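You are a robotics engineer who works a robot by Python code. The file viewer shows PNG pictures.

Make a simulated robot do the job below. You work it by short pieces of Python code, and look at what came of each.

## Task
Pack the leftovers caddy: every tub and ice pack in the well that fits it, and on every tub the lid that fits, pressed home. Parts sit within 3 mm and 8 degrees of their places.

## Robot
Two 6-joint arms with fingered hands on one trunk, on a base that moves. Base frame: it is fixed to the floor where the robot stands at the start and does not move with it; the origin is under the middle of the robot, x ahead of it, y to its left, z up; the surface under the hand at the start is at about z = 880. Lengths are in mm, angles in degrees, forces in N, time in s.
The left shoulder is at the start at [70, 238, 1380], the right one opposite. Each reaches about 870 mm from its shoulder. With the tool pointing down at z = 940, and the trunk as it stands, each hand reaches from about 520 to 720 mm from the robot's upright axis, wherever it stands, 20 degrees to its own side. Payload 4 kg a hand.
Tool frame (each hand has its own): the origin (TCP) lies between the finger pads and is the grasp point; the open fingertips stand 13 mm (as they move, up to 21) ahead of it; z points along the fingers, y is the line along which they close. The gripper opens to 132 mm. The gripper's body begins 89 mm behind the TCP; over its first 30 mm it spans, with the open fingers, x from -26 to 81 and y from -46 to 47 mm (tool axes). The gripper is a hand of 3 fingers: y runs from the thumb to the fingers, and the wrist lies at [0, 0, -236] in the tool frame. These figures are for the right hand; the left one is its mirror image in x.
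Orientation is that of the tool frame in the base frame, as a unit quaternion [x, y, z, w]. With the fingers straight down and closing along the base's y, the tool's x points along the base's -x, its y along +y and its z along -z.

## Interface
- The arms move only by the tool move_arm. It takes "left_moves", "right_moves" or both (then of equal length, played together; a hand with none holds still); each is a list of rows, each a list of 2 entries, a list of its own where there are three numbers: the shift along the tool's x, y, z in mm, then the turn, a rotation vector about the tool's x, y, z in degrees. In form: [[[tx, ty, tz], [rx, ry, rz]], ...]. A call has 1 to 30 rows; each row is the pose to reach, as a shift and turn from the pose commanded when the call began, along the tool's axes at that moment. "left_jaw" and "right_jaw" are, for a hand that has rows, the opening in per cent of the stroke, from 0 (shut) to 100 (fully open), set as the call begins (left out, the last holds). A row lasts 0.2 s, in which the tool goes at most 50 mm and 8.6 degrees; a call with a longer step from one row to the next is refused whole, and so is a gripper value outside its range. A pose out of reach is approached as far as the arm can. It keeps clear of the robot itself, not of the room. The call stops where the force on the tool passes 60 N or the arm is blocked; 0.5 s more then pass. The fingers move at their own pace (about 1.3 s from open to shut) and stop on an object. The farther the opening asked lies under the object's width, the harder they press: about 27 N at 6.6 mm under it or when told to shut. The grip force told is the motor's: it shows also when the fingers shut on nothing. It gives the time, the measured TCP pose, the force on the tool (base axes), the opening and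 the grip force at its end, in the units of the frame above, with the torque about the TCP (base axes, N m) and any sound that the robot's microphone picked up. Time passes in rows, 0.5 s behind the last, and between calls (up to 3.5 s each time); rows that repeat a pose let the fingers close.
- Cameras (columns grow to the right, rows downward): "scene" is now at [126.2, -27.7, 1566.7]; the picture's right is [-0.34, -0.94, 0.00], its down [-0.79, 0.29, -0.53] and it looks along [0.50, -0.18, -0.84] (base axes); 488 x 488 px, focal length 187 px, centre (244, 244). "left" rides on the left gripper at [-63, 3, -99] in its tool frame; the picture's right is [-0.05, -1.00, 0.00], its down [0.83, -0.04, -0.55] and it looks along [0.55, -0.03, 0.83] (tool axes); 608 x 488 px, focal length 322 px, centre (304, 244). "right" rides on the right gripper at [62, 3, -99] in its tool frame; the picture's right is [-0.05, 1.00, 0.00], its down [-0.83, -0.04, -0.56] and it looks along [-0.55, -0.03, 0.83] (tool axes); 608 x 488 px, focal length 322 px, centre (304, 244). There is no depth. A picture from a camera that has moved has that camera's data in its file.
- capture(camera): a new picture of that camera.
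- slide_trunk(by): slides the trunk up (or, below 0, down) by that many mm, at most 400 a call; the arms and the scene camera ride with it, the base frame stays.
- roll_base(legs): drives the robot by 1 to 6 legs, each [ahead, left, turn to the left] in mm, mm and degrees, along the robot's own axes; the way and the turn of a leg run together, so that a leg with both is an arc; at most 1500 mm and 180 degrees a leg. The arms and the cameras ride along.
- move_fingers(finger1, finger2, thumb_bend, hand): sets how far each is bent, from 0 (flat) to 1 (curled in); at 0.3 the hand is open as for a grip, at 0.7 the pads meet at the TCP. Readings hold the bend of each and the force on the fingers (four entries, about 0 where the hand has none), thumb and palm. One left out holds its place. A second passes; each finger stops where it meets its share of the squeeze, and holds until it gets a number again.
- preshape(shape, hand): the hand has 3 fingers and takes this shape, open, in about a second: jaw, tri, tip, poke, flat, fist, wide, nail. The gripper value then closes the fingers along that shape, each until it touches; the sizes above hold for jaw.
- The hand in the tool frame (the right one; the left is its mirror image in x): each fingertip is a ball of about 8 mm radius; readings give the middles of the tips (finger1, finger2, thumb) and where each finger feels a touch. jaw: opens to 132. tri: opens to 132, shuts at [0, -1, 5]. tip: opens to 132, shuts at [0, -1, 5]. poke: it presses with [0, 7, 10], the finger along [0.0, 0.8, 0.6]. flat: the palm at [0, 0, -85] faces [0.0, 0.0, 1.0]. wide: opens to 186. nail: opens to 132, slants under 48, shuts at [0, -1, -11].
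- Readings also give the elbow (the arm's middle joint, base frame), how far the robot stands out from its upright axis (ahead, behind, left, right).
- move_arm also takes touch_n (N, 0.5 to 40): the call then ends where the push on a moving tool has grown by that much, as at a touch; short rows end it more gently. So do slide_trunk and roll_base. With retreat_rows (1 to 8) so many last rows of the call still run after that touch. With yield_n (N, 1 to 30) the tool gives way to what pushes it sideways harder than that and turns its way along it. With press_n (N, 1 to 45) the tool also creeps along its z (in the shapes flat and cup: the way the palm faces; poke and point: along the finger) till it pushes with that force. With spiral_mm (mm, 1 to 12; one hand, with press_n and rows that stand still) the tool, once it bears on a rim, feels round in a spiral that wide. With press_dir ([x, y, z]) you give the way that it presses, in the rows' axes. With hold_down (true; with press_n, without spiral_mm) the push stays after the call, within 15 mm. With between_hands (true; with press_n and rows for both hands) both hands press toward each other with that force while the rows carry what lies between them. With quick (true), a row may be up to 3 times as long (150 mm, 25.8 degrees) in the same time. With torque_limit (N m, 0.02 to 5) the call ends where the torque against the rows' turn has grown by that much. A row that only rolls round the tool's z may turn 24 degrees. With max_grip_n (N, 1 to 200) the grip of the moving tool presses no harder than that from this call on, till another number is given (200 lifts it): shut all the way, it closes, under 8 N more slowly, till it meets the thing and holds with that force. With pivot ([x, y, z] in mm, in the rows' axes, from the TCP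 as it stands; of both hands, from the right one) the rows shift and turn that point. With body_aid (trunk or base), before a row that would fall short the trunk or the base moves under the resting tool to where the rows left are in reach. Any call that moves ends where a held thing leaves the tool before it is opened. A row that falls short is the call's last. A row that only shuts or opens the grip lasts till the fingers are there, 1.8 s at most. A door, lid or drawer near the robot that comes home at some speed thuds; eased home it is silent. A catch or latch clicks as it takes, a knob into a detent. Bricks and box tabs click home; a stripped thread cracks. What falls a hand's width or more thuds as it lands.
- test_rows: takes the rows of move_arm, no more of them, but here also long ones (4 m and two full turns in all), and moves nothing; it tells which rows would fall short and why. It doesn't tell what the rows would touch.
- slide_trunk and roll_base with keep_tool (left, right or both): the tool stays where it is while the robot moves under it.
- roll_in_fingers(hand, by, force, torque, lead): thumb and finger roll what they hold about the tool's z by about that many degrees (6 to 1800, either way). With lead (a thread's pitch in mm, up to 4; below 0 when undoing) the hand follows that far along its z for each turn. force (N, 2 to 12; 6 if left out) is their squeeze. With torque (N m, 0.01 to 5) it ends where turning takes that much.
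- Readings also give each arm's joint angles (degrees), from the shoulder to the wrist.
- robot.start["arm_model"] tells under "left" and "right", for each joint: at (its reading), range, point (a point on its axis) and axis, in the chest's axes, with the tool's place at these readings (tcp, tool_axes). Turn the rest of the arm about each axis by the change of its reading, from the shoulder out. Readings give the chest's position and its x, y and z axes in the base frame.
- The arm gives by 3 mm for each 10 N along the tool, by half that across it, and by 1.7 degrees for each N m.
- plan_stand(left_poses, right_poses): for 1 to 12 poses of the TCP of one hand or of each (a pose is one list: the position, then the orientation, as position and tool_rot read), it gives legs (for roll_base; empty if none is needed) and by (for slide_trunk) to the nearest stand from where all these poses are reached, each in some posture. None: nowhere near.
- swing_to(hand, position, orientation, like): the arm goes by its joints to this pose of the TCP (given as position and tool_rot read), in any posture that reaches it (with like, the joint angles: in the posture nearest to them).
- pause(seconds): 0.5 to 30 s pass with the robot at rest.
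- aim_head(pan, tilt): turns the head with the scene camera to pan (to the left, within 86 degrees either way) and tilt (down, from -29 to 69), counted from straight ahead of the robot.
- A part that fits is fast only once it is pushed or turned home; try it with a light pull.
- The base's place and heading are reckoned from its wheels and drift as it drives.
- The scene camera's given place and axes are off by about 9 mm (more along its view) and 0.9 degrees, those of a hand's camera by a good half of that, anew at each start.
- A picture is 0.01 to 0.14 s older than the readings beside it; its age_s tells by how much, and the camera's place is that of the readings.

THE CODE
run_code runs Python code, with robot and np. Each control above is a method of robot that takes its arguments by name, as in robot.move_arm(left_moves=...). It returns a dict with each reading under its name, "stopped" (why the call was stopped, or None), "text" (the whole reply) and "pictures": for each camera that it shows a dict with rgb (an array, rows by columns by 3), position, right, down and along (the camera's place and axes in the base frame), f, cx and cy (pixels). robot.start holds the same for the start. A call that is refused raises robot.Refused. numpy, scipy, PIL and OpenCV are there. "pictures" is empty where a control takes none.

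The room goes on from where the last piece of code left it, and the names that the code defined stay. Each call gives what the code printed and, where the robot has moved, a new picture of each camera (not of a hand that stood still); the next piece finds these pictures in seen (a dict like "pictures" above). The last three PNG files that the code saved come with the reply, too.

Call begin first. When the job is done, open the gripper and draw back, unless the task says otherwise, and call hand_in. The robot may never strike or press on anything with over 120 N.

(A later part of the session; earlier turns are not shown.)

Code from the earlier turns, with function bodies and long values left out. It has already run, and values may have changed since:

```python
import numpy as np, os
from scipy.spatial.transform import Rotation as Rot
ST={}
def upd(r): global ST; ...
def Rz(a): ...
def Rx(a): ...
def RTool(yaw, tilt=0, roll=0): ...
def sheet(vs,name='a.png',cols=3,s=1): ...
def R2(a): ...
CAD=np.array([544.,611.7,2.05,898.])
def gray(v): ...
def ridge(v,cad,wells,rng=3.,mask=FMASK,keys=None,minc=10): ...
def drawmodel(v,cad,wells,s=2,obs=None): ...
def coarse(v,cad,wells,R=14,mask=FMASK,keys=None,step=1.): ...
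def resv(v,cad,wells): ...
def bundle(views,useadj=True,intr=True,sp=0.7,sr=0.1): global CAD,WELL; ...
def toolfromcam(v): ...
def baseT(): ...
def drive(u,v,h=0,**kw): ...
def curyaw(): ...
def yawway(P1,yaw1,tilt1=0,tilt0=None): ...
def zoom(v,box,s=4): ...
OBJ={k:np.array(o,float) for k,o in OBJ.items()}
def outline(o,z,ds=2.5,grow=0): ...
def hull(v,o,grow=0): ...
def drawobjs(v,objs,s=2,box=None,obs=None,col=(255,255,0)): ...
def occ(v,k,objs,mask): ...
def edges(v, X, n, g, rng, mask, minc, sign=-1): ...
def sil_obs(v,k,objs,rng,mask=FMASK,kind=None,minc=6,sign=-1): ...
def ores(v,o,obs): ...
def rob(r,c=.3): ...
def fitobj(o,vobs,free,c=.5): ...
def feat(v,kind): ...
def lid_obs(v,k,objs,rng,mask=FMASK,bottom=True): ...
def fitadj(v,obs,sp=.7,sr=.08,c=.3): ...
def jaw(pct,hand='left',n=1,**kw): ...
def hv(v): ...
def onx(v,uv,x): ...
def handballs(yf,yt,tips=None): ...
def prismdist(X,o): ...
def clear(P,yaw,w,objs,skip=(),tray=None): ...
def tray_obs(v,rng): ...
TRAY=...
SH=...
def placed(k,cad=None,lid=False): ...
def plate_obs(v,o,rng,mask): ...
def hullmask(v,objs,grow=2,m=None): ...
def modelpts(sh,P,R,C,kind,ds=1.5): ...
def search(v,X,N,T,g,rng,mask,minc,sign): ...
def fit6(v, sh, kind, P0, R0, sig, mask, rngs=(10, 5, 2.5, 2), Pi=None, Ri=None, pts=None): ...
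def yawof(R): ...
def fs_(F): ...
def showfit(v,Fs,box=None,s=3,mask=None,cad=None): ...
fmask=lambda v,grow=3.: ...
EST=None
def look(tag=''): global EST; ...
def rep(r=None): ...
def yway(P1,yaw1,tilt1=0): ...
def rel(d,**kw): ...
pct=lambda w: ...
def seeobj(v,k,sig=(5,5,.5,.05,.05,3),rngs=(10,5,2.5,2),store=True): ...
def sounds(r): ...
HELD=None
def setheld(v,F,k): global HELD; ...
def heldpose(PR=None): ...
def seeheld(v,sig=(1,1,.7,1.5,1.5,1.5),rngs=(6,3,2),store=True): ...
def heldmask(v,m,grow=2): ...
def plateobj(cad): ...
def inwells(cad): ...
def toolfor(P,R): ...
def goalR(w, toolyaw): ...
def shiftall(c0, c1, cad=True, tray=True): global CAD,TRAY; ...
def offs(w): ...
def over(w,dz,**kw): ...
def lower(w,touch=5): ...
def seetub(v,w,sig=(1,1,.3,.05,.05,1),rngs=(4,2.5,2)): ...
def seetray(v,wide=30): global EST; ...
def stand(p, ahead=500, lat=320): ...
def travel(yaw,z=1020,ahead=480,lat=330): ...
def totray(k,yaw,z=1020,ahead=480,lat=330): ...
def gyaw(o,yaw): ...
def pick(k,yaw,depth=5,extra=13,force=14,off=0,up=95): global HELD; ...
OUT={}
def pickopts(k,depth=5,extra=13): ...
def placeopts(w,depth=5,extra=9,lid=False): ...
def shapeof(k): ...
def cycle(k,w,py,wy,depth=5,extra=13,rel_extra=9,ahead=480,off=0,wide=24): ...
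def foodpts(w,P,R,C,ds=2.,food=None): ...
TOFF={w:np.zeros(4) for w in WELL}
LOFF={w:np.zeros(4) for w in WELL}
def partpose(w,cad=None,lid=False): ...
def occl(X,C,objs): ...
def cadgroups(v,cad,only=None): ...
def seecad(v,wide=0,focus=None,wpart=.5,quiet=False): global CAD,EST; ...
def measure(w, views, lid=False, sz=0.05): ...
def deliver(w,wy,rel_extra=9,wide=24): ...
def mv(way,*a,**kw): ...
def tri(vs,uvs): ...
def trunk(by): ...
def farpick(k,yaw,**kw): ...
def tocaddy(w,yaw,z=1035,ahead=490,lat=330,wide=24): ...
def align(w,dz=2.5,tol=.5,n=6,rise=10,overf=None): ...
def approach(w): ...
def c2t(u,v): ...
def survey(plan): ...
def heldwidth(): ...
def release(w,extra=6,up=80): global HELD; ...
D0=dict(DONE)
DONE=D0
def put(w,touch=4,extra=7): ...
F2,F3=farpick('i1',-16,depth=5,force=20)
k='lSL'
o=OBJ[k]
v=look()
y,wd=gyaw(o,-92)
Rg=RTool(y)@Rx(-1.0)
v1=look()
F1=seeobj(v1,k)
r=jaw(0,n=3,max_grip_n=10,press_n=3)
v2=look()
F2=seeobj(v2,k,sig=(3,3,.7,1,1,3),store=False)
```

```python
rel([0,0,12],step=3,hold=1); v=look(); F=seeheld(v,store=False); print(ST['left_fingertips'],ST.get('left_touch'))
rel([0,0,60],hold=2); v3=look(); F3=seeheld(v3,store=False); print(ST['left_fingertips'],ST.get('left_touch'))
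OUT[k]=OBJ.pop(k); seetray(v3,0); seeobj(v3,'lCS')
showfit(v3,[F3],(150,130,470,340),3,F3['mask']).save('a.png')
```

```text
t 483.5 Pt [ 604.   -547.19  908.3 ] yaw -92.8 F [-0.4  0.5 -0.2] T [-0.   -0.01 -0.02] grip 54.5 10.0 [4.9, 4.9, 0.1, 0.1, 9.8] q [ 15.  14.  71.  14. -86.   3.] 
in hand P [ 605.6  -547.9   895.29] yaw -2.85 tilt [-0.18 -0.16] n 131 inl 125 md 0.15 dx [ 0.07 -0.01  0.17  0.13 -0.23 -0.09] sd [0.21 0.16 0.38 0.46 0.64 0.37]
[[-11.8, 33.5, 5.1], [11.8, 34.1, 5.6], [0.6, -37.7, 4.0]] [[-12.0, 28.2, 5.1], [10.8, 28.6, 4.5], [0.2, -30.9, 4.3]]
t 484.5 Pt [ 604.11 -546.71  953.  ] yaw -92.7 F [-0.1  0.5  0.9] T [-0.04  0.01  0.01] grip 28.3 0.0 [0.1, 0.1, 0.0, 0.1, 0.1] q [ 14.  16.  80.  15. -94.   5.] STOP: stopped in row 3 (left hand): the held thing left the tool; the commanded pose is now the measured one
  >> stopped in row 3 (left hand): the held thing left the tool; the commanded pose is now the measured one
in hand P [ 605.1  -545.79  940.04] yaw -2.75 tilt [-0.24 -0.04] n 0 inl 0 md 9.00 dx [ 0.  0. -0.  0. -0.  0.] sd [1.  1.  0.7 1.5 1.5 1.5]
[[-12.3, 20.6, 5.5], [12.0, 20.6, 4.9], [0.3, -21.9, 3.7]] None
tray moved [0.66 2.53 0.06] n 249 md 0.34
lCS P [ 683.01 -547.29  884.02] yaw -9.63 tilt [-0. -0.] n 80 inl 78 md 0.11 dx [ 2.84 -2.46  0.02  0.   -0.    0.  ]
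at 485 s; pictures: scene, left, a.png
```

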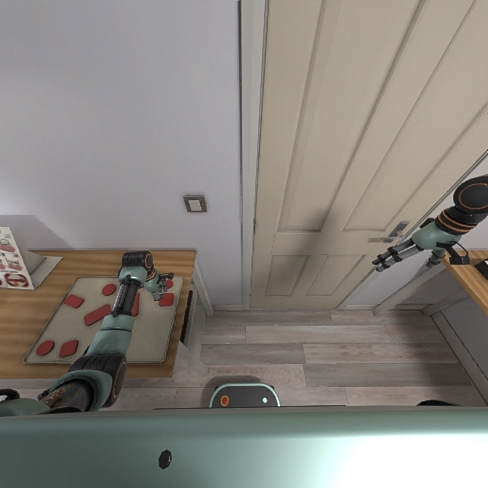

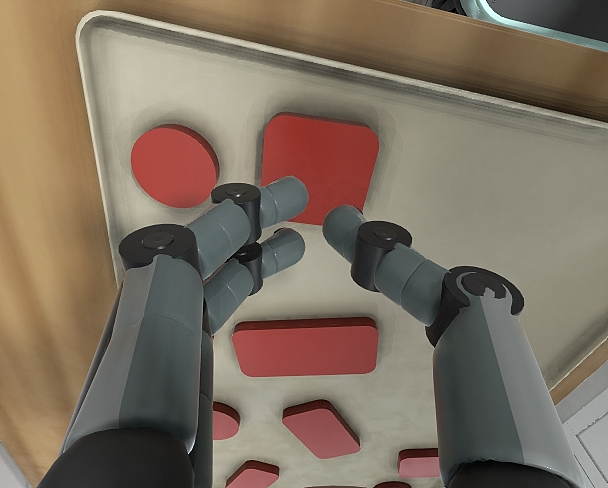

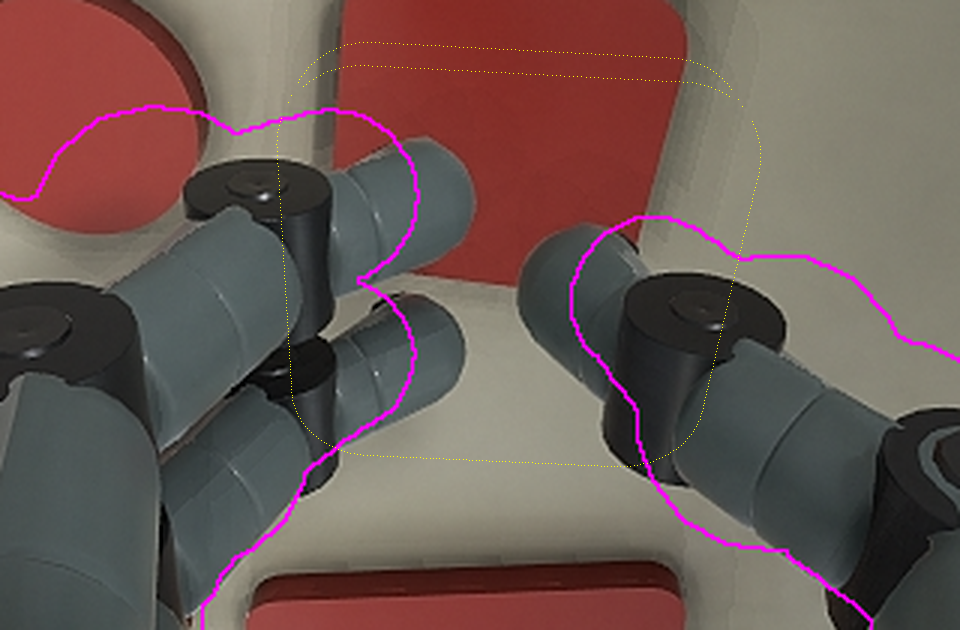

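```python
HELD=None; OBJ['lSL']=OUT.pop('lSL')
mv([(EST[0]+[0,0,15],RTool(y))],jaw=60,hold=2,show=False); v=look(); F=seeobj(v,'lSL',sig=(8,8,.5,.05,.05,8),rngs=(18,10,5,2.5))
ims=[]
for shp in ('nail','tip'):
    upd(robot.preshape(shape=shp,hand='left'))
    for wdd in (66,56,48,40):
        r=jaw(pct(wdd),n=3); v=look(); print(shp,wdd,r['left_grip_width'],r['left_fingertips'],r['left_bend'])
        if wdd in(56,40) or shp=='nail': ims.append(zoom(v,(130,150,500,310),2))
sheet(ims,'a.png',2)
```

```text
lSL P [ 605.75 -546.73  883.76] yaw -7.92 tilt [0. 0.] n 173 inl 143 md 0.12 dx [-0.6   0.37 -0.24 -0.    0.   -4.57]
nail 66 66.3 [[-12.0, 41.0, 1.4], [11.9, 40.5, 0.8], [-0.7, -41.9, 1.1]] [0.51, 0.51, 0.45]
nail 56 55.9 [[-11.4, 37.0, -6.1], [12.3, 35.7, -5.0], [-0.2, -37.8, -5.4]] [0.55, 0.55, 0.42]
nail 48 48.5 [[-11.0, 31.6, -11.0], [11.3, 32.0, -11.4], [-0.1, -32.2, -12.7]] [0.59, 0.59, 0.42]
nail 40 40.7 [[-12.0, 28.8, -10.6], [11.8, 27.7, -10.4], [0.2, -29.3, -12.4]] [0.62, 0.62, 0.45]
tip 66 66.0 [[-12.1, 40.9, 4.6], [12.4, 41.3, 5.1], [0.1, -42.4, 3.6]] [0.5, 0.5, 0.5]
tip 56 55.5 [[-12.7, 35.5, 4.2], [11.9, 36.5, 5.2], [0.4, -36.2, 4.0]] [0.53, 0.53, 0.53]
tip 48 48.7 [[-12.1, 31.7, 5.5], [12.1, 33.3, 4.7], [-0.4, -33.3, 3.7]] [0.55, 0.55, 0.55]
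tip 40 39.9 [[-12.3, 27.9, 6.0], [11.2, 27.7, 5.7], [-0.3, -28.5, 3.9]] [0.58, 0.57, 0.58]
at 501 s; pictures: scene, left, a.png
```

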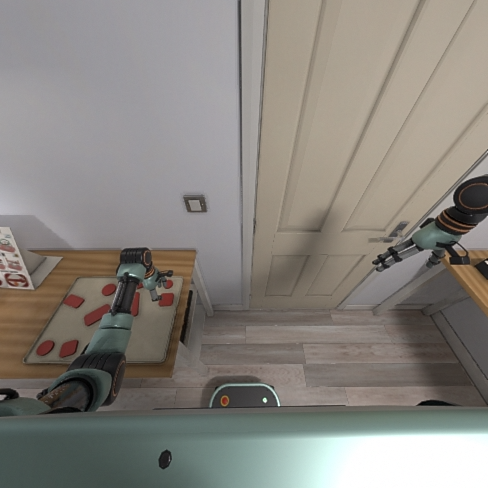

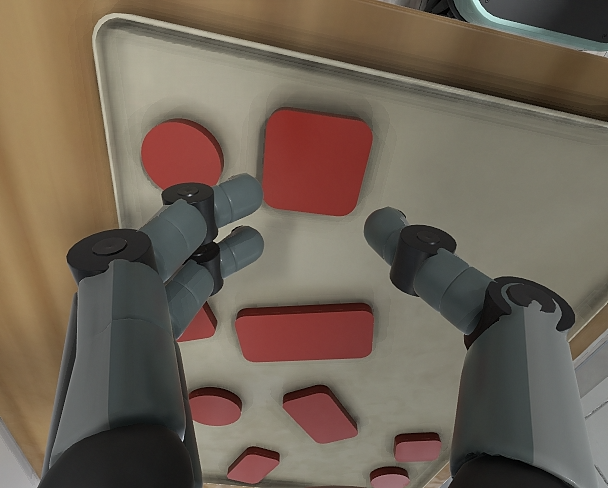

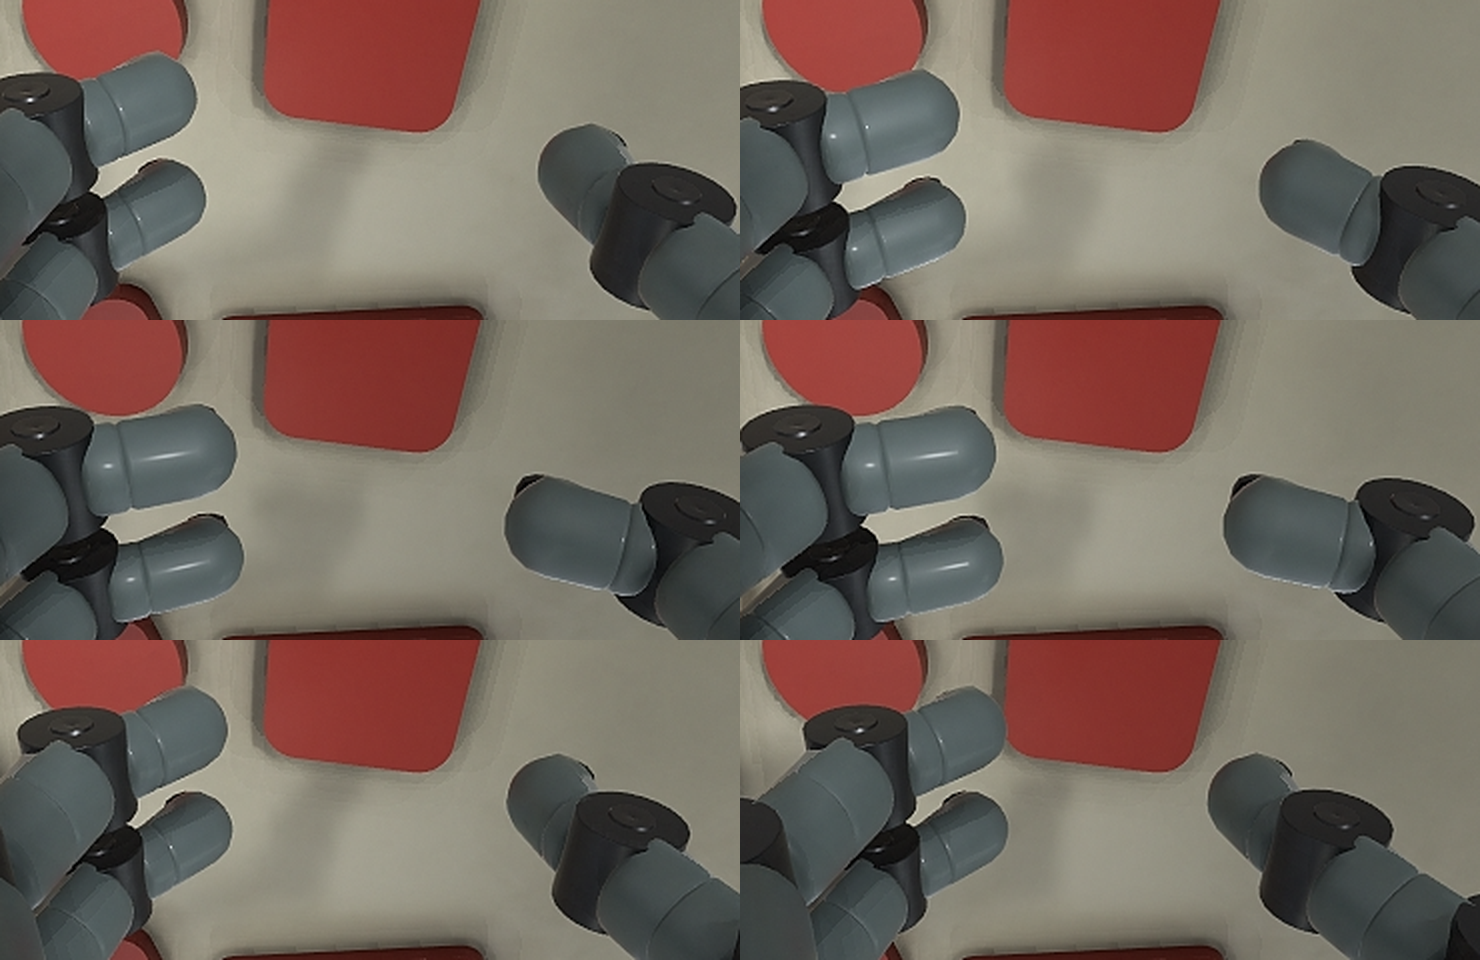

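```python
upd(robot.preshape(shape='jaw',hand='left')); v=look()
def down_to_lid(k,yaw,extra=12,roll=0,off=(0,0),minclear=.5):
    o=OBJ[k]; y,wd=gyaw(o,yaw)
    mv(yway(np.r_[o[:2],930],y),jaw=pct(wd+extra),hold=3,show=False)
    v=look(); F=seeobj(v,k)
    if F['inl']<60 or F['md']>.5: showfit(v,[F],None,4,F['mask']).save('a.png'); raise RuntimeError('poor fit')
    y,wd=gyaw(o,yaw); Rg=RTool(y)@Rx(roll); c=lambda z:np.r_[o[:2],z]+RTool(y)@[off[0],off[1],0]
    cl=clear(c(897.5),y,ST['left_grip_width'],OBJ,[k],TRAY); print('clearance',cl,'opening',ST['left_grip_width'])
    if cl[0]<minclear: raise RuntimeError('tight')
    mv([(c(922),Rg),(c(903),Rg)],step=8,hold=1,show=False); v=look(); F=seeobj(v,k); o[:2]=F['P'][:2]
    mv([(c(EST[0][2]-9),Rg)],step=1.5,touch_n=2.5,show=False); v=look(); F=seeobj(v,k); print('TCP over lid',EST[0]-F['P'])
    return v,F
def tipinfo(): print('  tips',ST['left_fingertips'],'touch',ST.get('left_touch'),'f',ST['left_finger forces'][:5],'w',ST['left_grip_width'])
k='lSL'; v,F=down_to_lid(k,-98,extra=11,off=(0,-1))
r=upd(robot.move_arm(left_moves=[[[0,0,0],[0,0,0]]]*5,press_n=5)); tipinfo()
r=jaw(0,n=3,max_grip_n=4.5,press_n=5); rep(); tipinfo()
v2=look(); F2=seeobj(v2,k,sig=(3,3,.7,1,1,3),store=False); setheld(v2,F2,k)
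rel([0,0,8],step=2,hold=1); tipinfo(); v=look(); F=seeheld(v)
showfit(v,[F],(150,130,470,340),3,F['mask']).save('a.png')
```

```text
lSL P [ 605.64 -545.45  883.87] yaw -7.65 tilt [0. 0.] n 174 inl 173 md 0.11 dx [-0.11  1.28 -0.13 -0.    0.    0.27]
clearance (0.8, 'lCS') opening 76.2
lSL P [ 603.39 -546.1   883.55] yaw -7.68 tilt [0.   0.01] n 177 inl 177 md 0.22 dx [-2.25 -0.65 -0.45 -0.01  0.   -0.03]
t 506.7 Pt [ 601.63 -544.65  899.1 ] yaw -97.6 F [ 0.2 -0.5  0.4] T [-0.    0.01  0.01] grip 70.6 0.0 [0.0, 0.0, 0.1, 0.0, 0.1] q [ 16.  14.  68.  14. -85.  -2.] STOP: stopped in row 5 (left hand): the force on the tool changed by as much as was asked; the commanded pose now lies on the row's line, as far along as the tool got
lSL P [ 604.1  -545.13  883.88] yaw -7.70 tilt [0.   0.01] n 177 inl 175 md 0.21 dx [ 0.71  0.97 -0.12 -0.01  0.   -0.03]
TCP over lid [-0.54  0.09 14.14]
  tips [[-11.9, 43.1, 4.5], [12.4, 43.0, 5.2], [0.2, -43.0, 4.4]] touch [[-11.5, 44.0, 14.2], [11.9, 43.9, 14.0], [1.4, -48.9, 13.4]] f [2.4, 1.9, 0.0, 0.1, 1.1] w 69.9
t 508.9 Pt [ 603.68 -545.03  898.1 ] yaw -97.7 F [-0.1  0.2  5.4] T [-0.03 -0.09  0.  ] grip 56.4 4.8 [2.8, 2.8, 0.0, 0.0, 3.4] q [ 16.  14.  68.  14. -84.  -3.] 
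  tips [[-11.6, 35.7, 5.1], [12.7, 35.8, 4.7], [-0.4, -38.3, 3.9]] touch [[-10.9, 33.6, 12.0], [11.4, 33.9, 11.6], [-0.3, -35.8, 9.6]] f [2.8, 2.8, 0.0, 0.0, 3.4] w 56.4
lSL P [ 603.73 -545.38  883.75] yaw -7.82 tilt [0.06 0.21] n 137 inl 133 md 0.15 dx [-0.36 -0.22 -0.25 -0.21  0.06 -0.12]
  held: p [ 0.15 -1.53 13.86] tilt [0.06 0.23] yaw 89.93
t 510.2 Pt [ 601.18 -544.63  904.3 ] yaw -97.6 F [ 0.2  0.3 -0.2] T [0.01 0.04 0.02] grip 55.7 4.4 [2.3, 2.2, 0.0, 0.1, 4.4] q [ 16.  14.  70.  14. -86.  -2.] 
  tips [[-11.6, 35.7, 5.1], [12.7, 35.8, 4.7], [-0.8, -36.7, 4.0]] touch [[-11.2, 30.0, 5.4], [12.2, 30.0, 4.9], [0.5, -29.6, 3.5]] f [2.3, 2.2, 0.0, 0.1, 4.4] w 55.7
in hand P [ 601.86 -546.32  889.36] yaw -7.81 tilt [0.09 0.06] n 134 inl 129 md 0.12 dx [ 0.48 -0.    0.27  0.11 -0.2  -0.08] sd [0.19 0.17 0.37 0.43 0.64 0.35]
  held: p [ 0.23 -1.02 13.59] tilt [-0.07  0.05] yaw 89.84
at 510 s; pictures: scene, left, a.png
```

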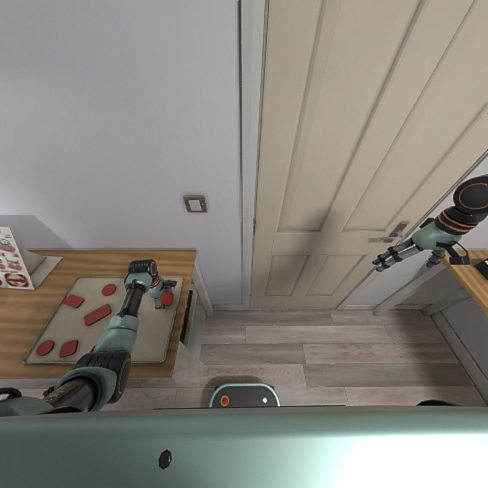

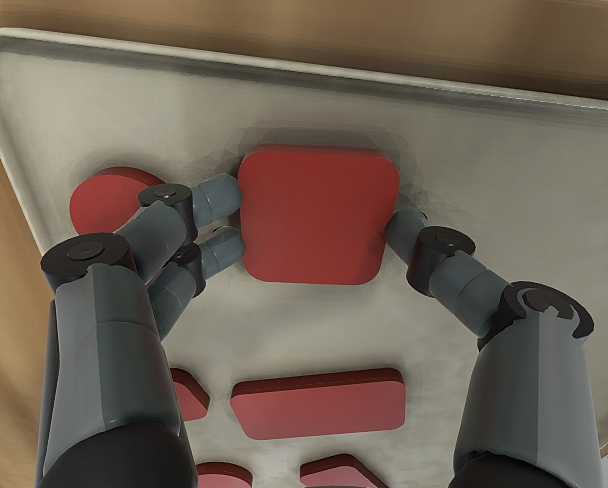

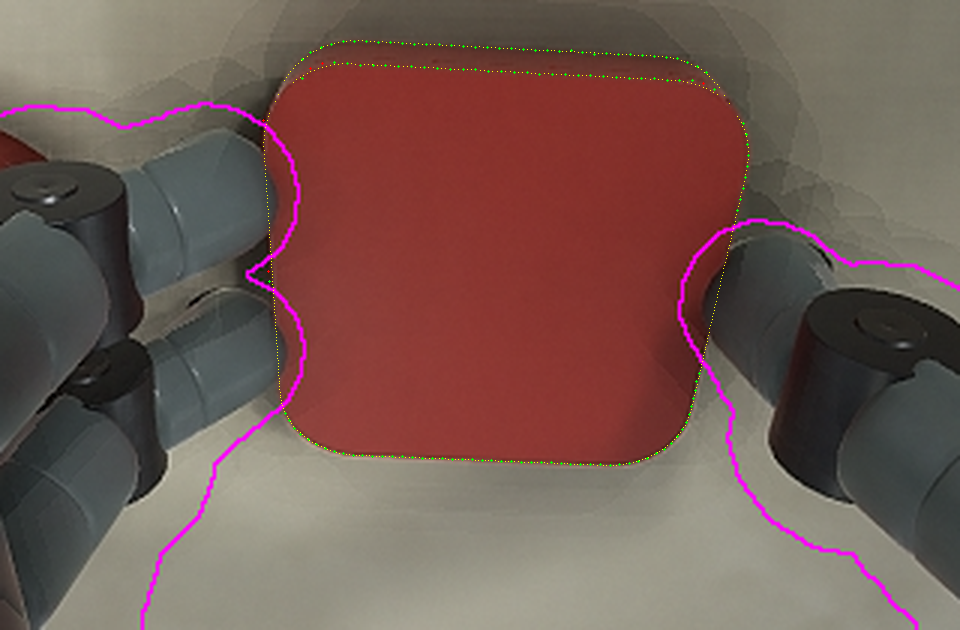

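```python
def chkheld(tag):
    v=look(); print(tag,ST['stopped'] or '',end=' '); F=seeheld(v,store=False); return F
upd(robot.pause(seconds=6)); chkheld('pause'); tipinfo()
P0,R0=EST
for name,d in (('side',RTool(curyaw())@[0,-22,0]),('side2',RTool(curyaw())@[20,0,0]),('up',np.array([0,0,18.]))):
    P0,R0=EST; mv([(P0+d,R0),(P0,R0)]*3,step=40,show=False); F=chkheld(name)
    if ST['stopped']: break
tipinfo()
```

```text
pause  in hand P [ 601.42 -546.48  889.27] yaw -7.76 tilt [0.25 0.16] n 134 inl 128 md 0.13 dx [ 0.07 -0.05  0.12 -0.1   0.12  0.05] sd [0.19 0.17 0.37 0.43 0.64 0.35]
  tips [[-11.6, 35.7, 5.1], [12.7, 35.8, 4.7], [-0.8, -36.7, 4.0]] touch [[-11.7, 30.3, 5.2], [11.8, 29.1, 5.3], [-0.4, -30.4, 4.1]] f [2.3, 2.2, 0.0, 0.1, 4.4] w 55.7
side  in hand P [ 604.86 -546.22  889.19] yaw -7.79 tilt [0.33 0.21] n 132 inl 129 md 0.11 dx [ 0.07 -0.03  0.07 -0.13  0.04  0.03] sd [0.2  0.17 0.37 0.43 0.64 0.35]
side2  in hand P [ 602.11 -546.43  889.85] yaw -7.82 tilt [0.15 0.12] n 131 inl 127 md 0.12 dx [ 0.05 -0.02  0.03 -0.12 -0.02  0.03] sd [0.2  0.17 0.37 0.43 0.64 0.36]
up  in hand P [ 602.95 -544.17  889.76] yaw -7.63 tilt [0.26 0.14] n 132 inl 130 md 0.12 dx [ 0.08 -0.04  0.05 -0.14  0.02  0.05] sd [0.2  0.17 0.37 0.43 0.64 0.36]
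  tips [[-11.6, 35.7, 5.1], [12.7, 35.8, 4.7], [-0.8, -36.7, 4.0]] touch [[-12.3, 30.3, 3.9], [10.7, 29.7, 4.9], [-0.7, -30.5, 3.8]] f [2.1, 2.2, 0.1, 0.0, 4.2] w 55.7
at 521 s; pictures: scene
```

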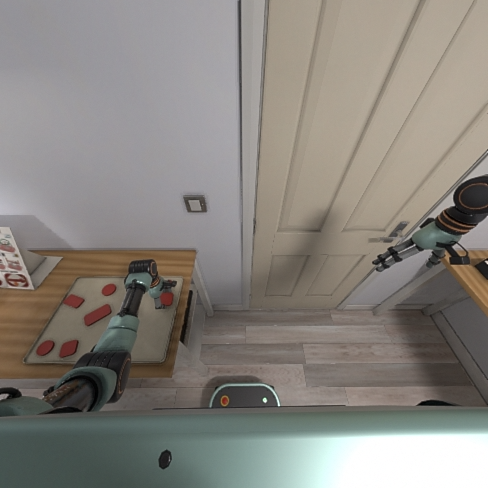

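```python
P0,R0=EST; mv([(P0+[0,0,30],R0),(P0,R0)]*3,step=40,show=False); F=chkheld('up30'); tipinfo()
if not ST['stopped']:
    rel([0,0,14],step=8,show=False)
    upd(robot.roll_base(legs=[[0,60,0]])); F=chkheld('drive'); tipinfo()
```

```text
up30  in hand P [ 603.52 -546.38  888.25] yaw -7.69 tilt [0.28 0.24] n 133 inl 129 md 0.13 dx [ 0.13 -0.04  0.04 -0.14  0.07  0.07] sd [0.19 0.17 0.37 0.43 0.64 0.35]
  tips [[-11.6, 35.7, 5.1], [12.7, 35.8, 4.7], [-0.8, -36.7, 4.0]] touch [[-12.1, 30.2, 4.9], [11.0, 30.0, 5.3], [-0.3, -29.9, 4.1]] f [2.1, 2.1, 0.0, 0.0, 4.3] w 55.7
drive  in hand P [ 613.89 -481.85  900.47] yaw -7.99 tilt [ 0.66 -1.  ] n 115 inl 108 md 0.28 dx [ 0.16 -0.1  -0.16  1.25  0.36 -0.2 ] sd [0.18 0.15 0.36 0.58 0.73 0.4 ]
  tips [[-11.6, 35.7, 5.1], [12.7, 35.8, 4.7], [-0.8, -36.7, 4.0]] touch [[-11.6, 30.4, 5.2], [11.6, 30.2, 4.4], [0.0, -30.5, 4.0]] f [2.0, 2.1, 0.0, 0.1, 4.3] w 55.7
at 525 s; pictures: scene, right, left
```

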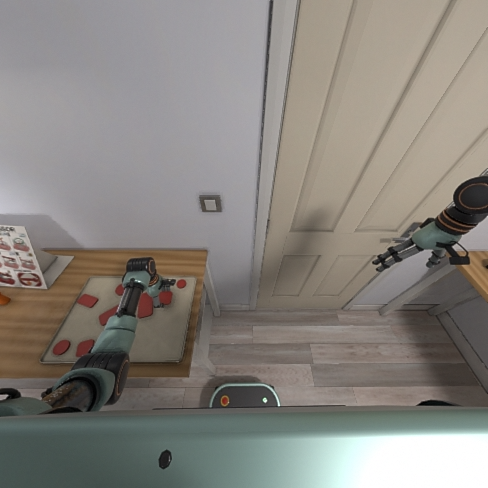

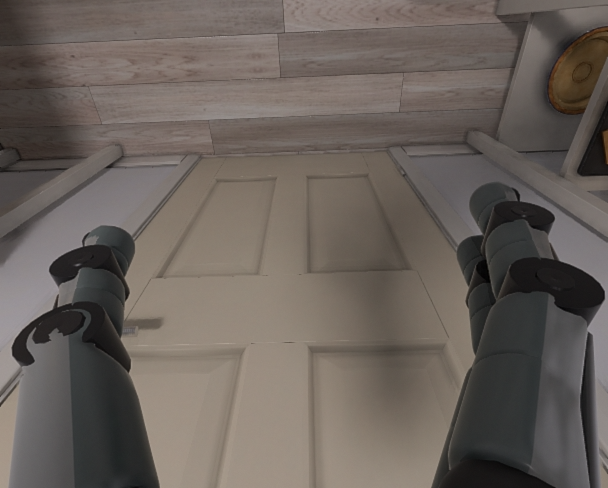

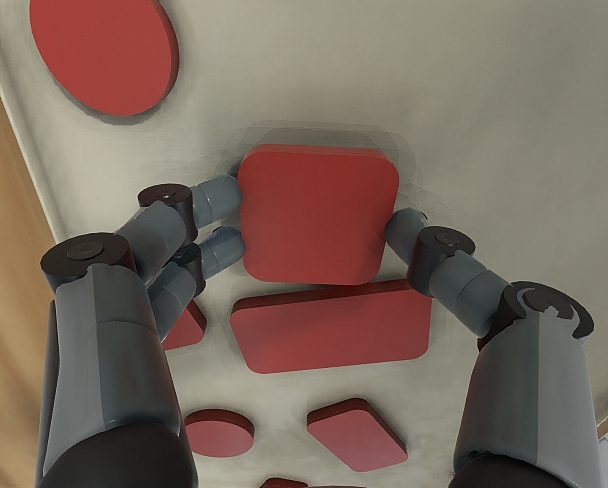

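```python
OUT['lSL']=OBJ.pop('lSL')
def goalL(w,toolyaw):
    P,R=partpose(w); cur=yawof(RTool(toolyaw)@HELD['r']); a,b,r,h=HELD['sh']; y=yawof(R)
    if r<50: per=90 if abs(a-b)<3 else 180; cur=y+per*round((cur-y)/per)
    return P+[0,0,SH[w][3]],Rz(cur)
def loffs(w):
    P,R=heldpose(); Pg,Rg=goalL(w,curyaw()); e=np.degrees(Rot.from_matrix(R@Rg.T).as_rotvec()); d=P-Pg
    print('lid from tub top',d,'rot',e); return d,e
def ltool(w,dz):
    Pg,Rg=goalL(w,curyaw()); return toolfor(Pg+[0,0,dz],Rg)
def lalign(w,dz=2.,tol=.45,n=7,rise=8):
    for i in range(n):
        Pt,Rt=ltool(w,dz); P0,R0=EST
        if i>0:
            g=max(.35,1/(i+.7)); Pt=P0+(Pt-P0)*g; Rt=R0@Rot.from_rotvec(Rot.from_matrix(R0.T@Rt).as_rotvec()*g).as_matrix()
        mv([(Pt+[0,0,rise],Rt),(Pt+[0,0,rise],Rt),(Pt,Rt)],step=5,hold=2,show=False); v=look(); seecad(v,quiet=True); d,e=loffs(w)
        L=max(HELD['sh'][:2])/2 if HELD['sh'][2]<50 else 0
        if np.abs(d[:2]).max()+np.radians(abs(e[2]))*L*.6<tol and np.abs(e[:2]).max()<.5: break
    return v
def gentle_travel(yaw,z=1030,ahead=490,lat=330):
    b=baseT(); P=np.r_[b[:2]+R2(b[2])@[ahead,lat],z]
    if EST[0][2]<z-40: rel([0,0,min(z-30,1000)-EST[0][2]],step=18,show=False)
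    if ST['stopped']: raise RuntimeError('stopped')
    mv(yway(P,yaw),step=22,astep=6,show=False)
    if ST['stopped']: raise RuntimeError('stopped')
def lidtocaddy(w,yaw,wide=24):
    gentle_travel(yaw); drive(*stand(placed(w),490,330))
    if ST['stopped']: raise RuntimeError('stopped')
    v=look(); c0=CAD.copy(); seecad(v,wide); shiftall(c0[:3],CAD[:3],cad=False)
    if v['good']<100: showfit(v,[],(0,0,608,488),1,v['cmask'],CAD).save('a.png'); raise RuntimeError('few points')
    t0=TOFF[w].copy(); measure(w,[v]); TOFF[w]=(t0+TOFF[w])/2; F=seeheld(v,store=False); v['F']=F
    if F['inl']<50 or np.abs(F['x'][:3]).max()>1.2: raise RuntimeError('lid moved in hand')
    mv([ltool(w,25),ltool(w,6)],step=15,hold=2,show=False); v2=look(); seecad(v2); loffs(w)
    return v
w='SL'; v0=lidtocaddy(w,-8); v=lalign(w); F=seeheld(v,store=False)
tubF=lambda w:dict(P=partpose(w)[0],R=partpose(w)[1],sh=SH[w])
sheet([showfit(v0,[v0['F'],tubF(w)],(170,60,470,320),3),showfit(v,[F,tubF(w)],(170,60,470,320),3)],'a.png',2)
```

```text
base [ 91.61 376.27 -10.8 ] 
coarse [254.4   0.   -9. ]
caddy [701.74 485.28  -8.83] moved [-0.18 -9.57 -1.07] rims 0/9.00 plate 31/0.20 parts 267/0.14 dz -0.99
SL part offset [ 0.39  0.1   0.24 -0.02] n 43 md 0.28
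in hand P [ 631.92  600.01 1018.11] yaw 81.57 tilt [0.01 0.81] n 108 inl 106 md 0.23 dx [ 0.09  0.12  0.26 -0.83  0.    0.43] sd [0.17 0.19 0.41 0.7  0.6  0.45]
caddy [703.04 485.6   -8.84] moved [ 1.3   0.32 -0.01] rims 0/9.00 plate 5/0.78 parts 163/0.18 dz -0.80
lid from tub top [-0.77 -2.1   5.86] rot [ 0.11  0.01 -0.18]
lid from tub top [0.1  0.45 2.84] rot [ 0.27  0.05 -0.19]
lid from tub top [0.39 0.25 2.14] rot [-0.26  0.14  0.32]
lid from tub top [0.78 0.4  1.95] rot [-0.25  0.15  0.32]
lid from tub top [ 0.27 -0.2   2.07] rot [ 0.03 -0.    0.1 ]
in hand P [643.9  598.16 939.61] yaw 81.35 tilt [-0.32 -0.24] n 136 inl 136 md 0.14 dx [ 0.04  0.03  0.06  0.21 -0.31 -0.01] sd [0.16 0.16 0.35 0.58 0.41 0.34]
at 544 s; pictures: scene, right, left, a.png
```

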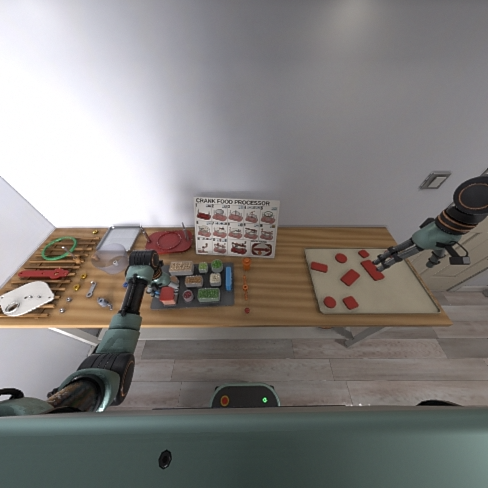

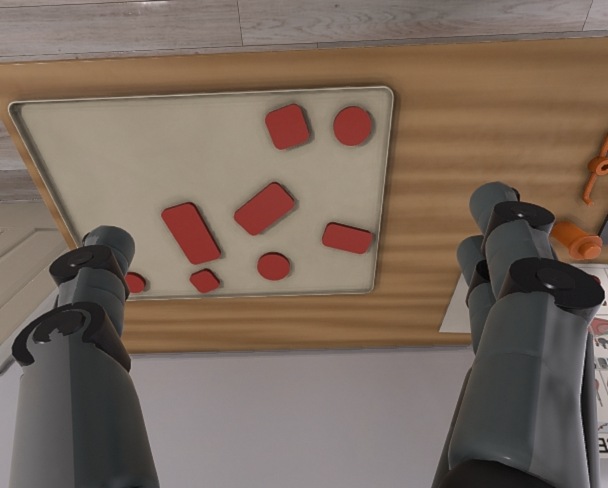

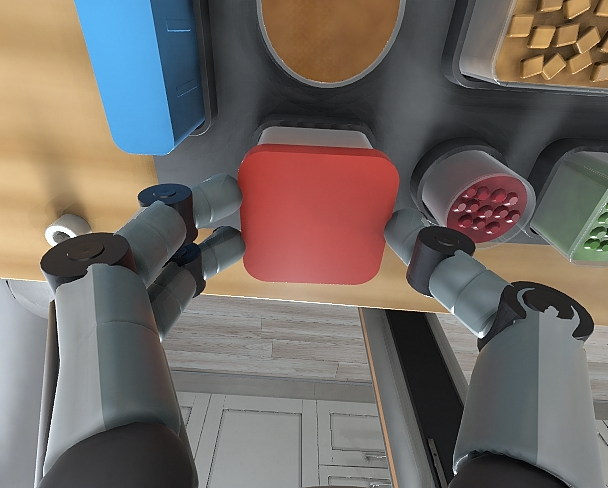

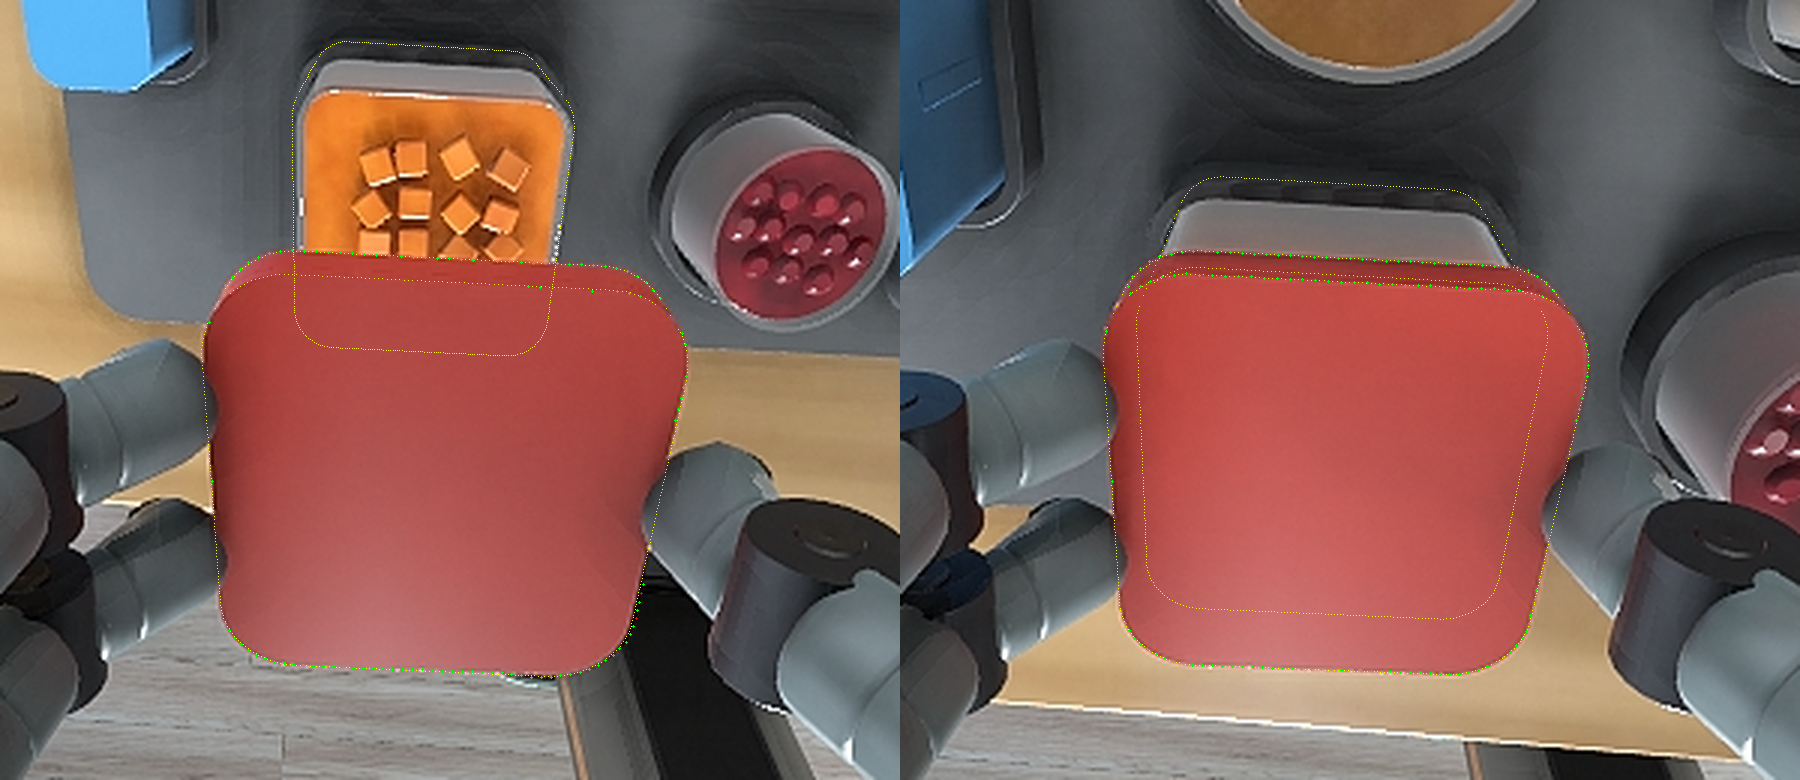

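```python
def lidnow(v,w):
    P,R=heldpose(toolfromcam(v)); m=fmask(v); F=fit6(v,HELD['sh'],'l',P,R,[1.5,1.5,3,3,3,.01 if w[0]=='C' else 1.5],m,(9,5,2.5,2)); F['mask']=m
    Pg,Rg=goalL(w,curyaw()); print('   seen lid from tub top',F['P']-Pg,'tilt',np.degrees(F['R'][:2,2]),'moved in hand',F['x'],'inl',F['inl']); return F
for i in range(4):
    r=rel([0,0,-2.5],step=1.25,touch_n=3,hold=3,show=False); v=look(); seecad(v,quiet=True); print('F',r.get('left_mean force'),r['left_wrist_force'],sounds(r)); d,e=loffs(w); F=lidnow(v,w)
    if r['stopped']: break
tipinfo()
showfit(v,[F,tubF(w)],(170,90,470,320),3).save('a.png')
```

```text
F [0.01, 0.15, -0.27] [-0.3, -0.3, -0.7] []
lid from tub top [ 0.35  0.2  -0.04] rot [0.08 0.01 0.08]
   seen lid from tub top [0.46 0.27 0.07] tilt [-0.35 -0.3 ] moved in hand [ 0.06  0.03  0.11  0.22 -0.36 -0.  ] inl 135
F [0.02, 0.06, 0.09] [-0.1, 0.2, 0.0] []
lid from tub top [ 0.23 -0.31 -2.56] rot [-0.03  0.07  0.12]
   seen lid from tub top [-0.04 -0.19 -2.29] tilt [ 1.82 -0.36] moved in hand [0.01 0.06 0.26 0.4  1.75 0.02] inl 137
F [-0.29, 0.04, -0.1] [-0.3, 0.1, -0.6] []
lid from tub top [ 0.17 -0.18 -5.38] rot [0.05 0.01 0.05]
   seen lid from tub top [-0.04 -0.08 -5.2 ] tilt [ 1.01 -0.41] moved in hand [-0.05  0.04  0.19  0.36  1.   -0.1 ] inl 137
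F [-0.69, 0.12, 0.45] [0.4, 0.0, 0.3] []
lid from tub top [ 0.15  0.26 -7.46] rot [ 0.01 -0.02  0.05]
   seen lid from tub top [ 0.1   0.28 -7.02] tilt [-0.26 -0.01] moved in hand [-0.08  0.03  0.44  0.   -0.24 -0.18] inl 136
  tips [[-11.6, 35.7, 5.1], [12.7, 35.8, 4.7], [-0.8, -36.7, 4.0]] touch [[-12.2, 29.7, 4.6], [12.2, 29.6, 5.8], [1.1, -30.0, 4.2]] f [2.1, 2.4, 0.0, 0.0, 4.4] w 55.7
at 549 s; pictures: scene, left, a.png
```

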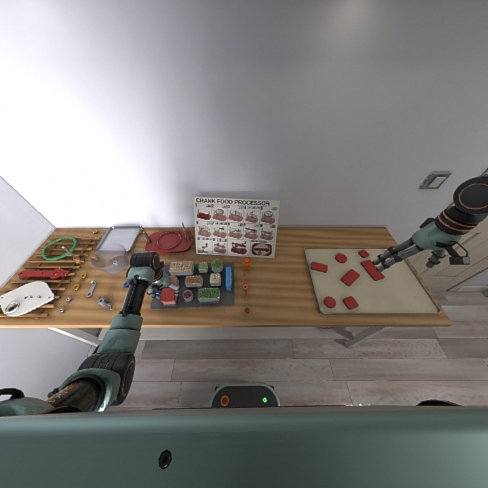

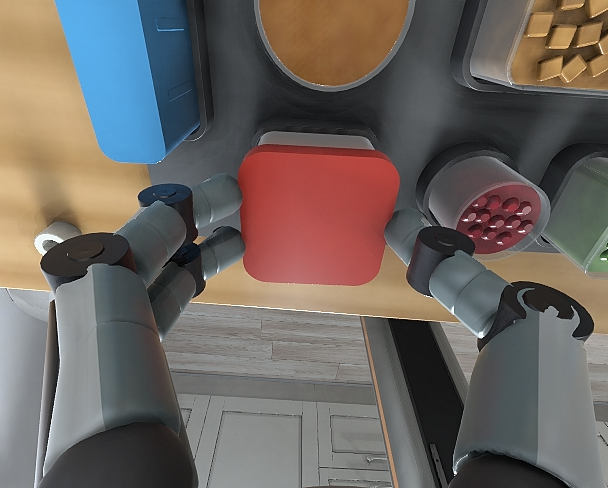

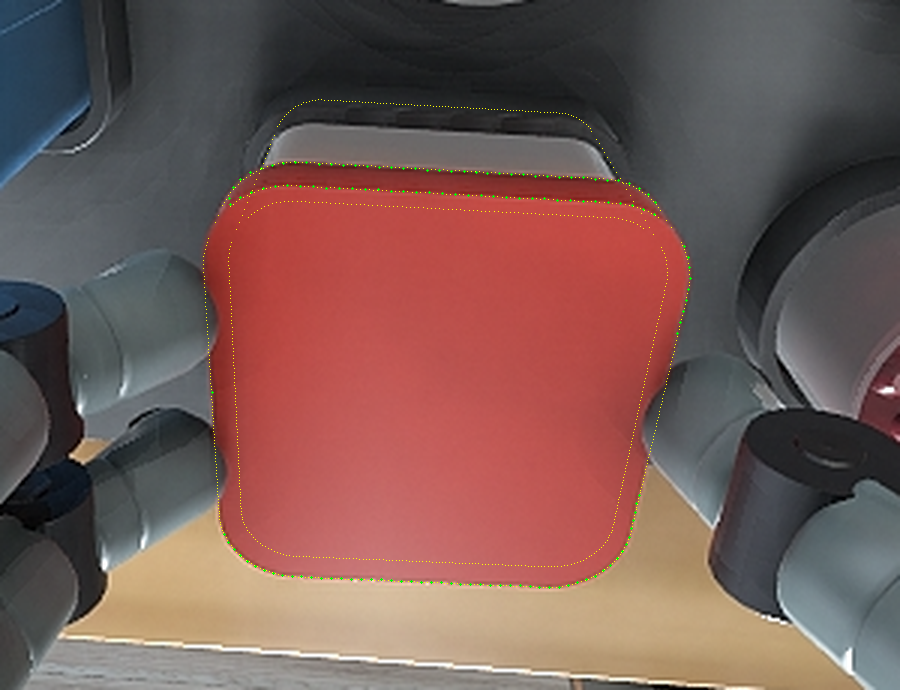

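```python
r=rel([0,0,-1],step=1,touch_n=3,hold=3); print(r.get('left_mean force')); v=look(); seecad(v,quiet=True); F=lidnow(v,w)
wd=heldwidth()+7; jaw(pct(wd),n=2); rep(); DONE[w]='lid'; HELD=None; LOFF[w]=TOFF[w].copy()
rel([0,0,28],step=6,hold=1,show=False); v=look(); seecad(v); measure(w,[v],True,2.)
va=v
jaw(0,n=3,max_grip_n=10); print(ST['left_fingertips'])
P,R=partpose(w,lid=True); top=P[2]+9; Rg=RTool(curyaw())
mv([(np.r_[P[:2],top+18],Rg)],step=6,hold=1,show=False)
r=rel([0,0,-9],step=1.5,touch_n=3); look(); print(EST[0][2]-top)
for f in (8,16,25):
    r=upd(robot.move_arm(left_moves=[[[0,0,0],[0,0,0]]]*8,press_n=f)); v=look(); seecad(v,quiet=True); print(f,'TCP over lid top %.2f'%(EST[0][2]-top),r.get('left_mean force'),r['left_finger forces'],r.get('left_touch'),r['stopped'],sounds(r))
print([l for l in r['text'].split('\n') if not l.startswith(('left_','right_'))])
```

```text
t 550.1 Pt [642.88 599.25 943.6 ] yaw -8.5 F [-0.1  0.   1.8] T [-0.    0.01  0.02] grip 55.7 4.7 [2.1, 2.3, 0.0, 0.1, 4.6] q [ 15.  12.  78.  12. -93.  90.] 
[-0.27, 0.11, 1.28]
   seen lid from tub top [ 0.03  0.04 -7.05] tilt [-0.28  0.  ] moved in hand [-0.1   0.07  0.91 -0.03 -0.24 -0.1 ] inl 136
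t 551.5 Pt [642.4  599.58 943.2 ] yaw -8.5 F [-0.  -0.2  0.3] T [ 0.02  0.01 -0.01] grip 67.4 0.0 [0.1, 0.1, 0.0, 0.0, 0.0] q [ 15.  12.  78.  12. -93.  90.] 
caddy [701.99 484.32  -8.82] moved [-0.11 -1.73  0.13] rims 0/9.00 plate 15/0.22 parts 259/0.13 dz -1.33
SL lid offset [ 0.42  0.14  0.16 -0.07] n 84 md 0.14
[[-12.0, 3.7, 6.1], [11.7, 6.0, 5.2], [-0.2, -4.1, 3.6]]
t 559.5 Pt [643.11 599.47 955.7 ] yaw -8.5 F [-0.8  0.2  1.2] T [-0.01 -0.    0.  ] grip 0.0 10.2 [0.0, 0.0, 0.0, 0.1, 0.0] q [ 15.  13.  80.  12. -95.  90.] STOP: stopped in row 6 (left hand): the force on the tool changed by as much as was asked; the commanded pose now lies on the row's line, as far along as the tool got
14.538364940174688
8 TCP over lid top 13.15 [-0.2, 0.47, 7.28] [0.0, 0.0, 0.0, 0.1, 0.1, 0.1] None None []
16 TCP over lid top 12.78 [-1.41, 0.73, 14.86] [0.0, 0.0, 0.0, 0.0, 16.9, 0.1] [None, None, [-0.2, -0.5, 8.7]] None ['heard: snap']
25 TCP over lid top 12.32 [-1.98, 1.94, 23.6] [15.2, 9.2, 0.0, 0.0, 21.6, 0.0] [[-6.8, -0.1, 7.6], [11.6, 1.4, 7.9], [2.0, -0.8, 6.9]] None []
['time_s: 566.1', "left joints allow a turn about the tool's z of: [260.0, -80.0]", 'trunk travel left (down, up): [-932.0, 8.0]', 'robot x, y, heading: [239.2, 304.1, -35.3]', 'stands out: [585.0, 266.0, 375.0, 599.0]', 'chest position: [235.9, 298.8, 1485.7]', 'chest axes: [[0.8157, -0.5785, 0.0011], [0.5784, 0.8157, 0.0024], [-0.0023, -0.0013, 1.0]]', 'head pan, tilt: [-0.1, 50.0]']
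at 566 s; pictures: scene, right, left
```

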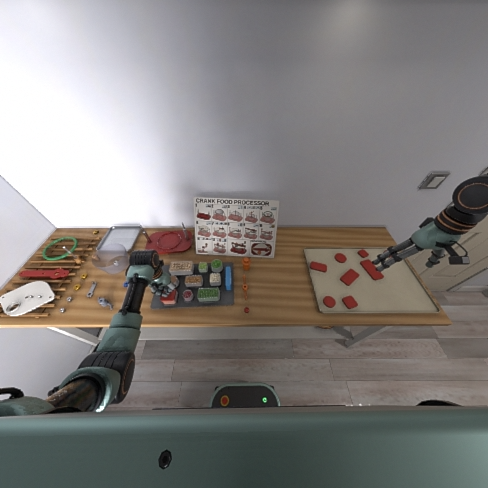

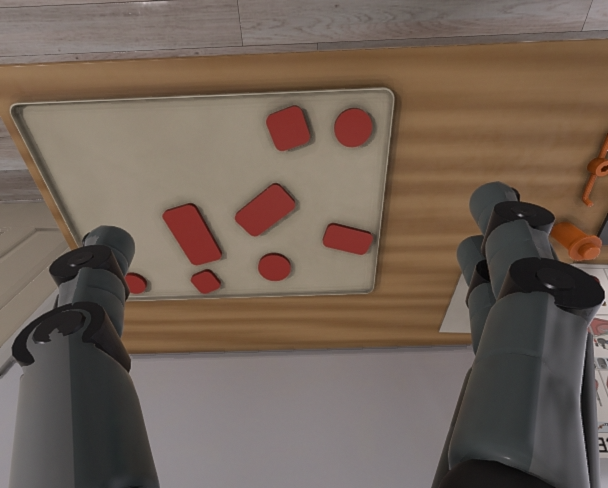

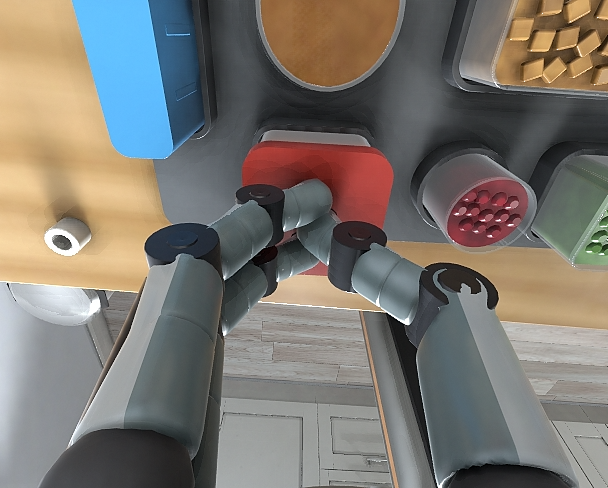

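```python
rel([0,0,15],step=5,show=False); rel([0,0,45],hold=2,jaw=70,show=False); v=look(); seecad(v); measure(w,[v],True,2.)
def lidopts(w,yaws=None,offx=0,extra=6):
    o=placed(w,None,True); ys=yaws or (range(-240,76,15) if o[5]>50 else [o[2]+90*n for n in range(-5,3) if -285<o[2]+90*n<100])
    oth={j:placed(j,None,s=='lid') for j,s in DONE.items() if j!=w}
    return [(int(round(y)),int(gyaw(o,y)[1]),)+clear(np.r_[o[:2],o[7]+4.6]+RTool(y)@[offx,1.2,0],y,gyaw(o,y)[1]+extra+2,oth) for y in ys]
D0=dict(DONE)
for j in ('RS','RM','SM','CS','SS','CM','RL','CL'):
    print(j,[o for o in lidopts(j) if o[2]>(-3 if j[0]!='C' else 4)]); DONE[j]='lid'
DONE=D0
print([lidopts('RS',[CAD[2]-90],ox) for ox in(-8,-4,4,8)])
```

```text
Traceback (most recent call last):
  File "code67", line 2, in <module>
    rel([0,0,15],step=5,show=False); rel([0,0,45],hold=2,jaw=70,show=False); v=look(); seecad(v); measure(w,[v],True,2.)
                                     ~~~^^^^^^^^^^^^^^^^^^^^^^^^^^^^^^^^^^^
  File "code26", line 35, in rel
    def rel(d,**kw): return mv([(EST[0]+np.asarray(d,float),EST[1])],**kw)
                            ~~^^^^^^^^^^^^^^^^^^^^^^^^^^^^^^^^^^^^^^^^^^^^
  File "code43", line 6, in mv
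    if np.linalg.norm(P-EST[0])>7 or np.degrees(Rot.from_matrix(R.T@EST[1]).magnitude())>2: raise RuntimeError('EST stale %s %s'%(P,EST[0]))
                                                                                            ^^^^^^^^^^^^^^^^^^^^^^^^^^^^^^^^^^^^^^^^^^^^^^^^
RuntimeError: EST stale [643.83 599.58 955.4 ] [643.81 599.06 966.75]
at 568 s; pictures: scene, right
```

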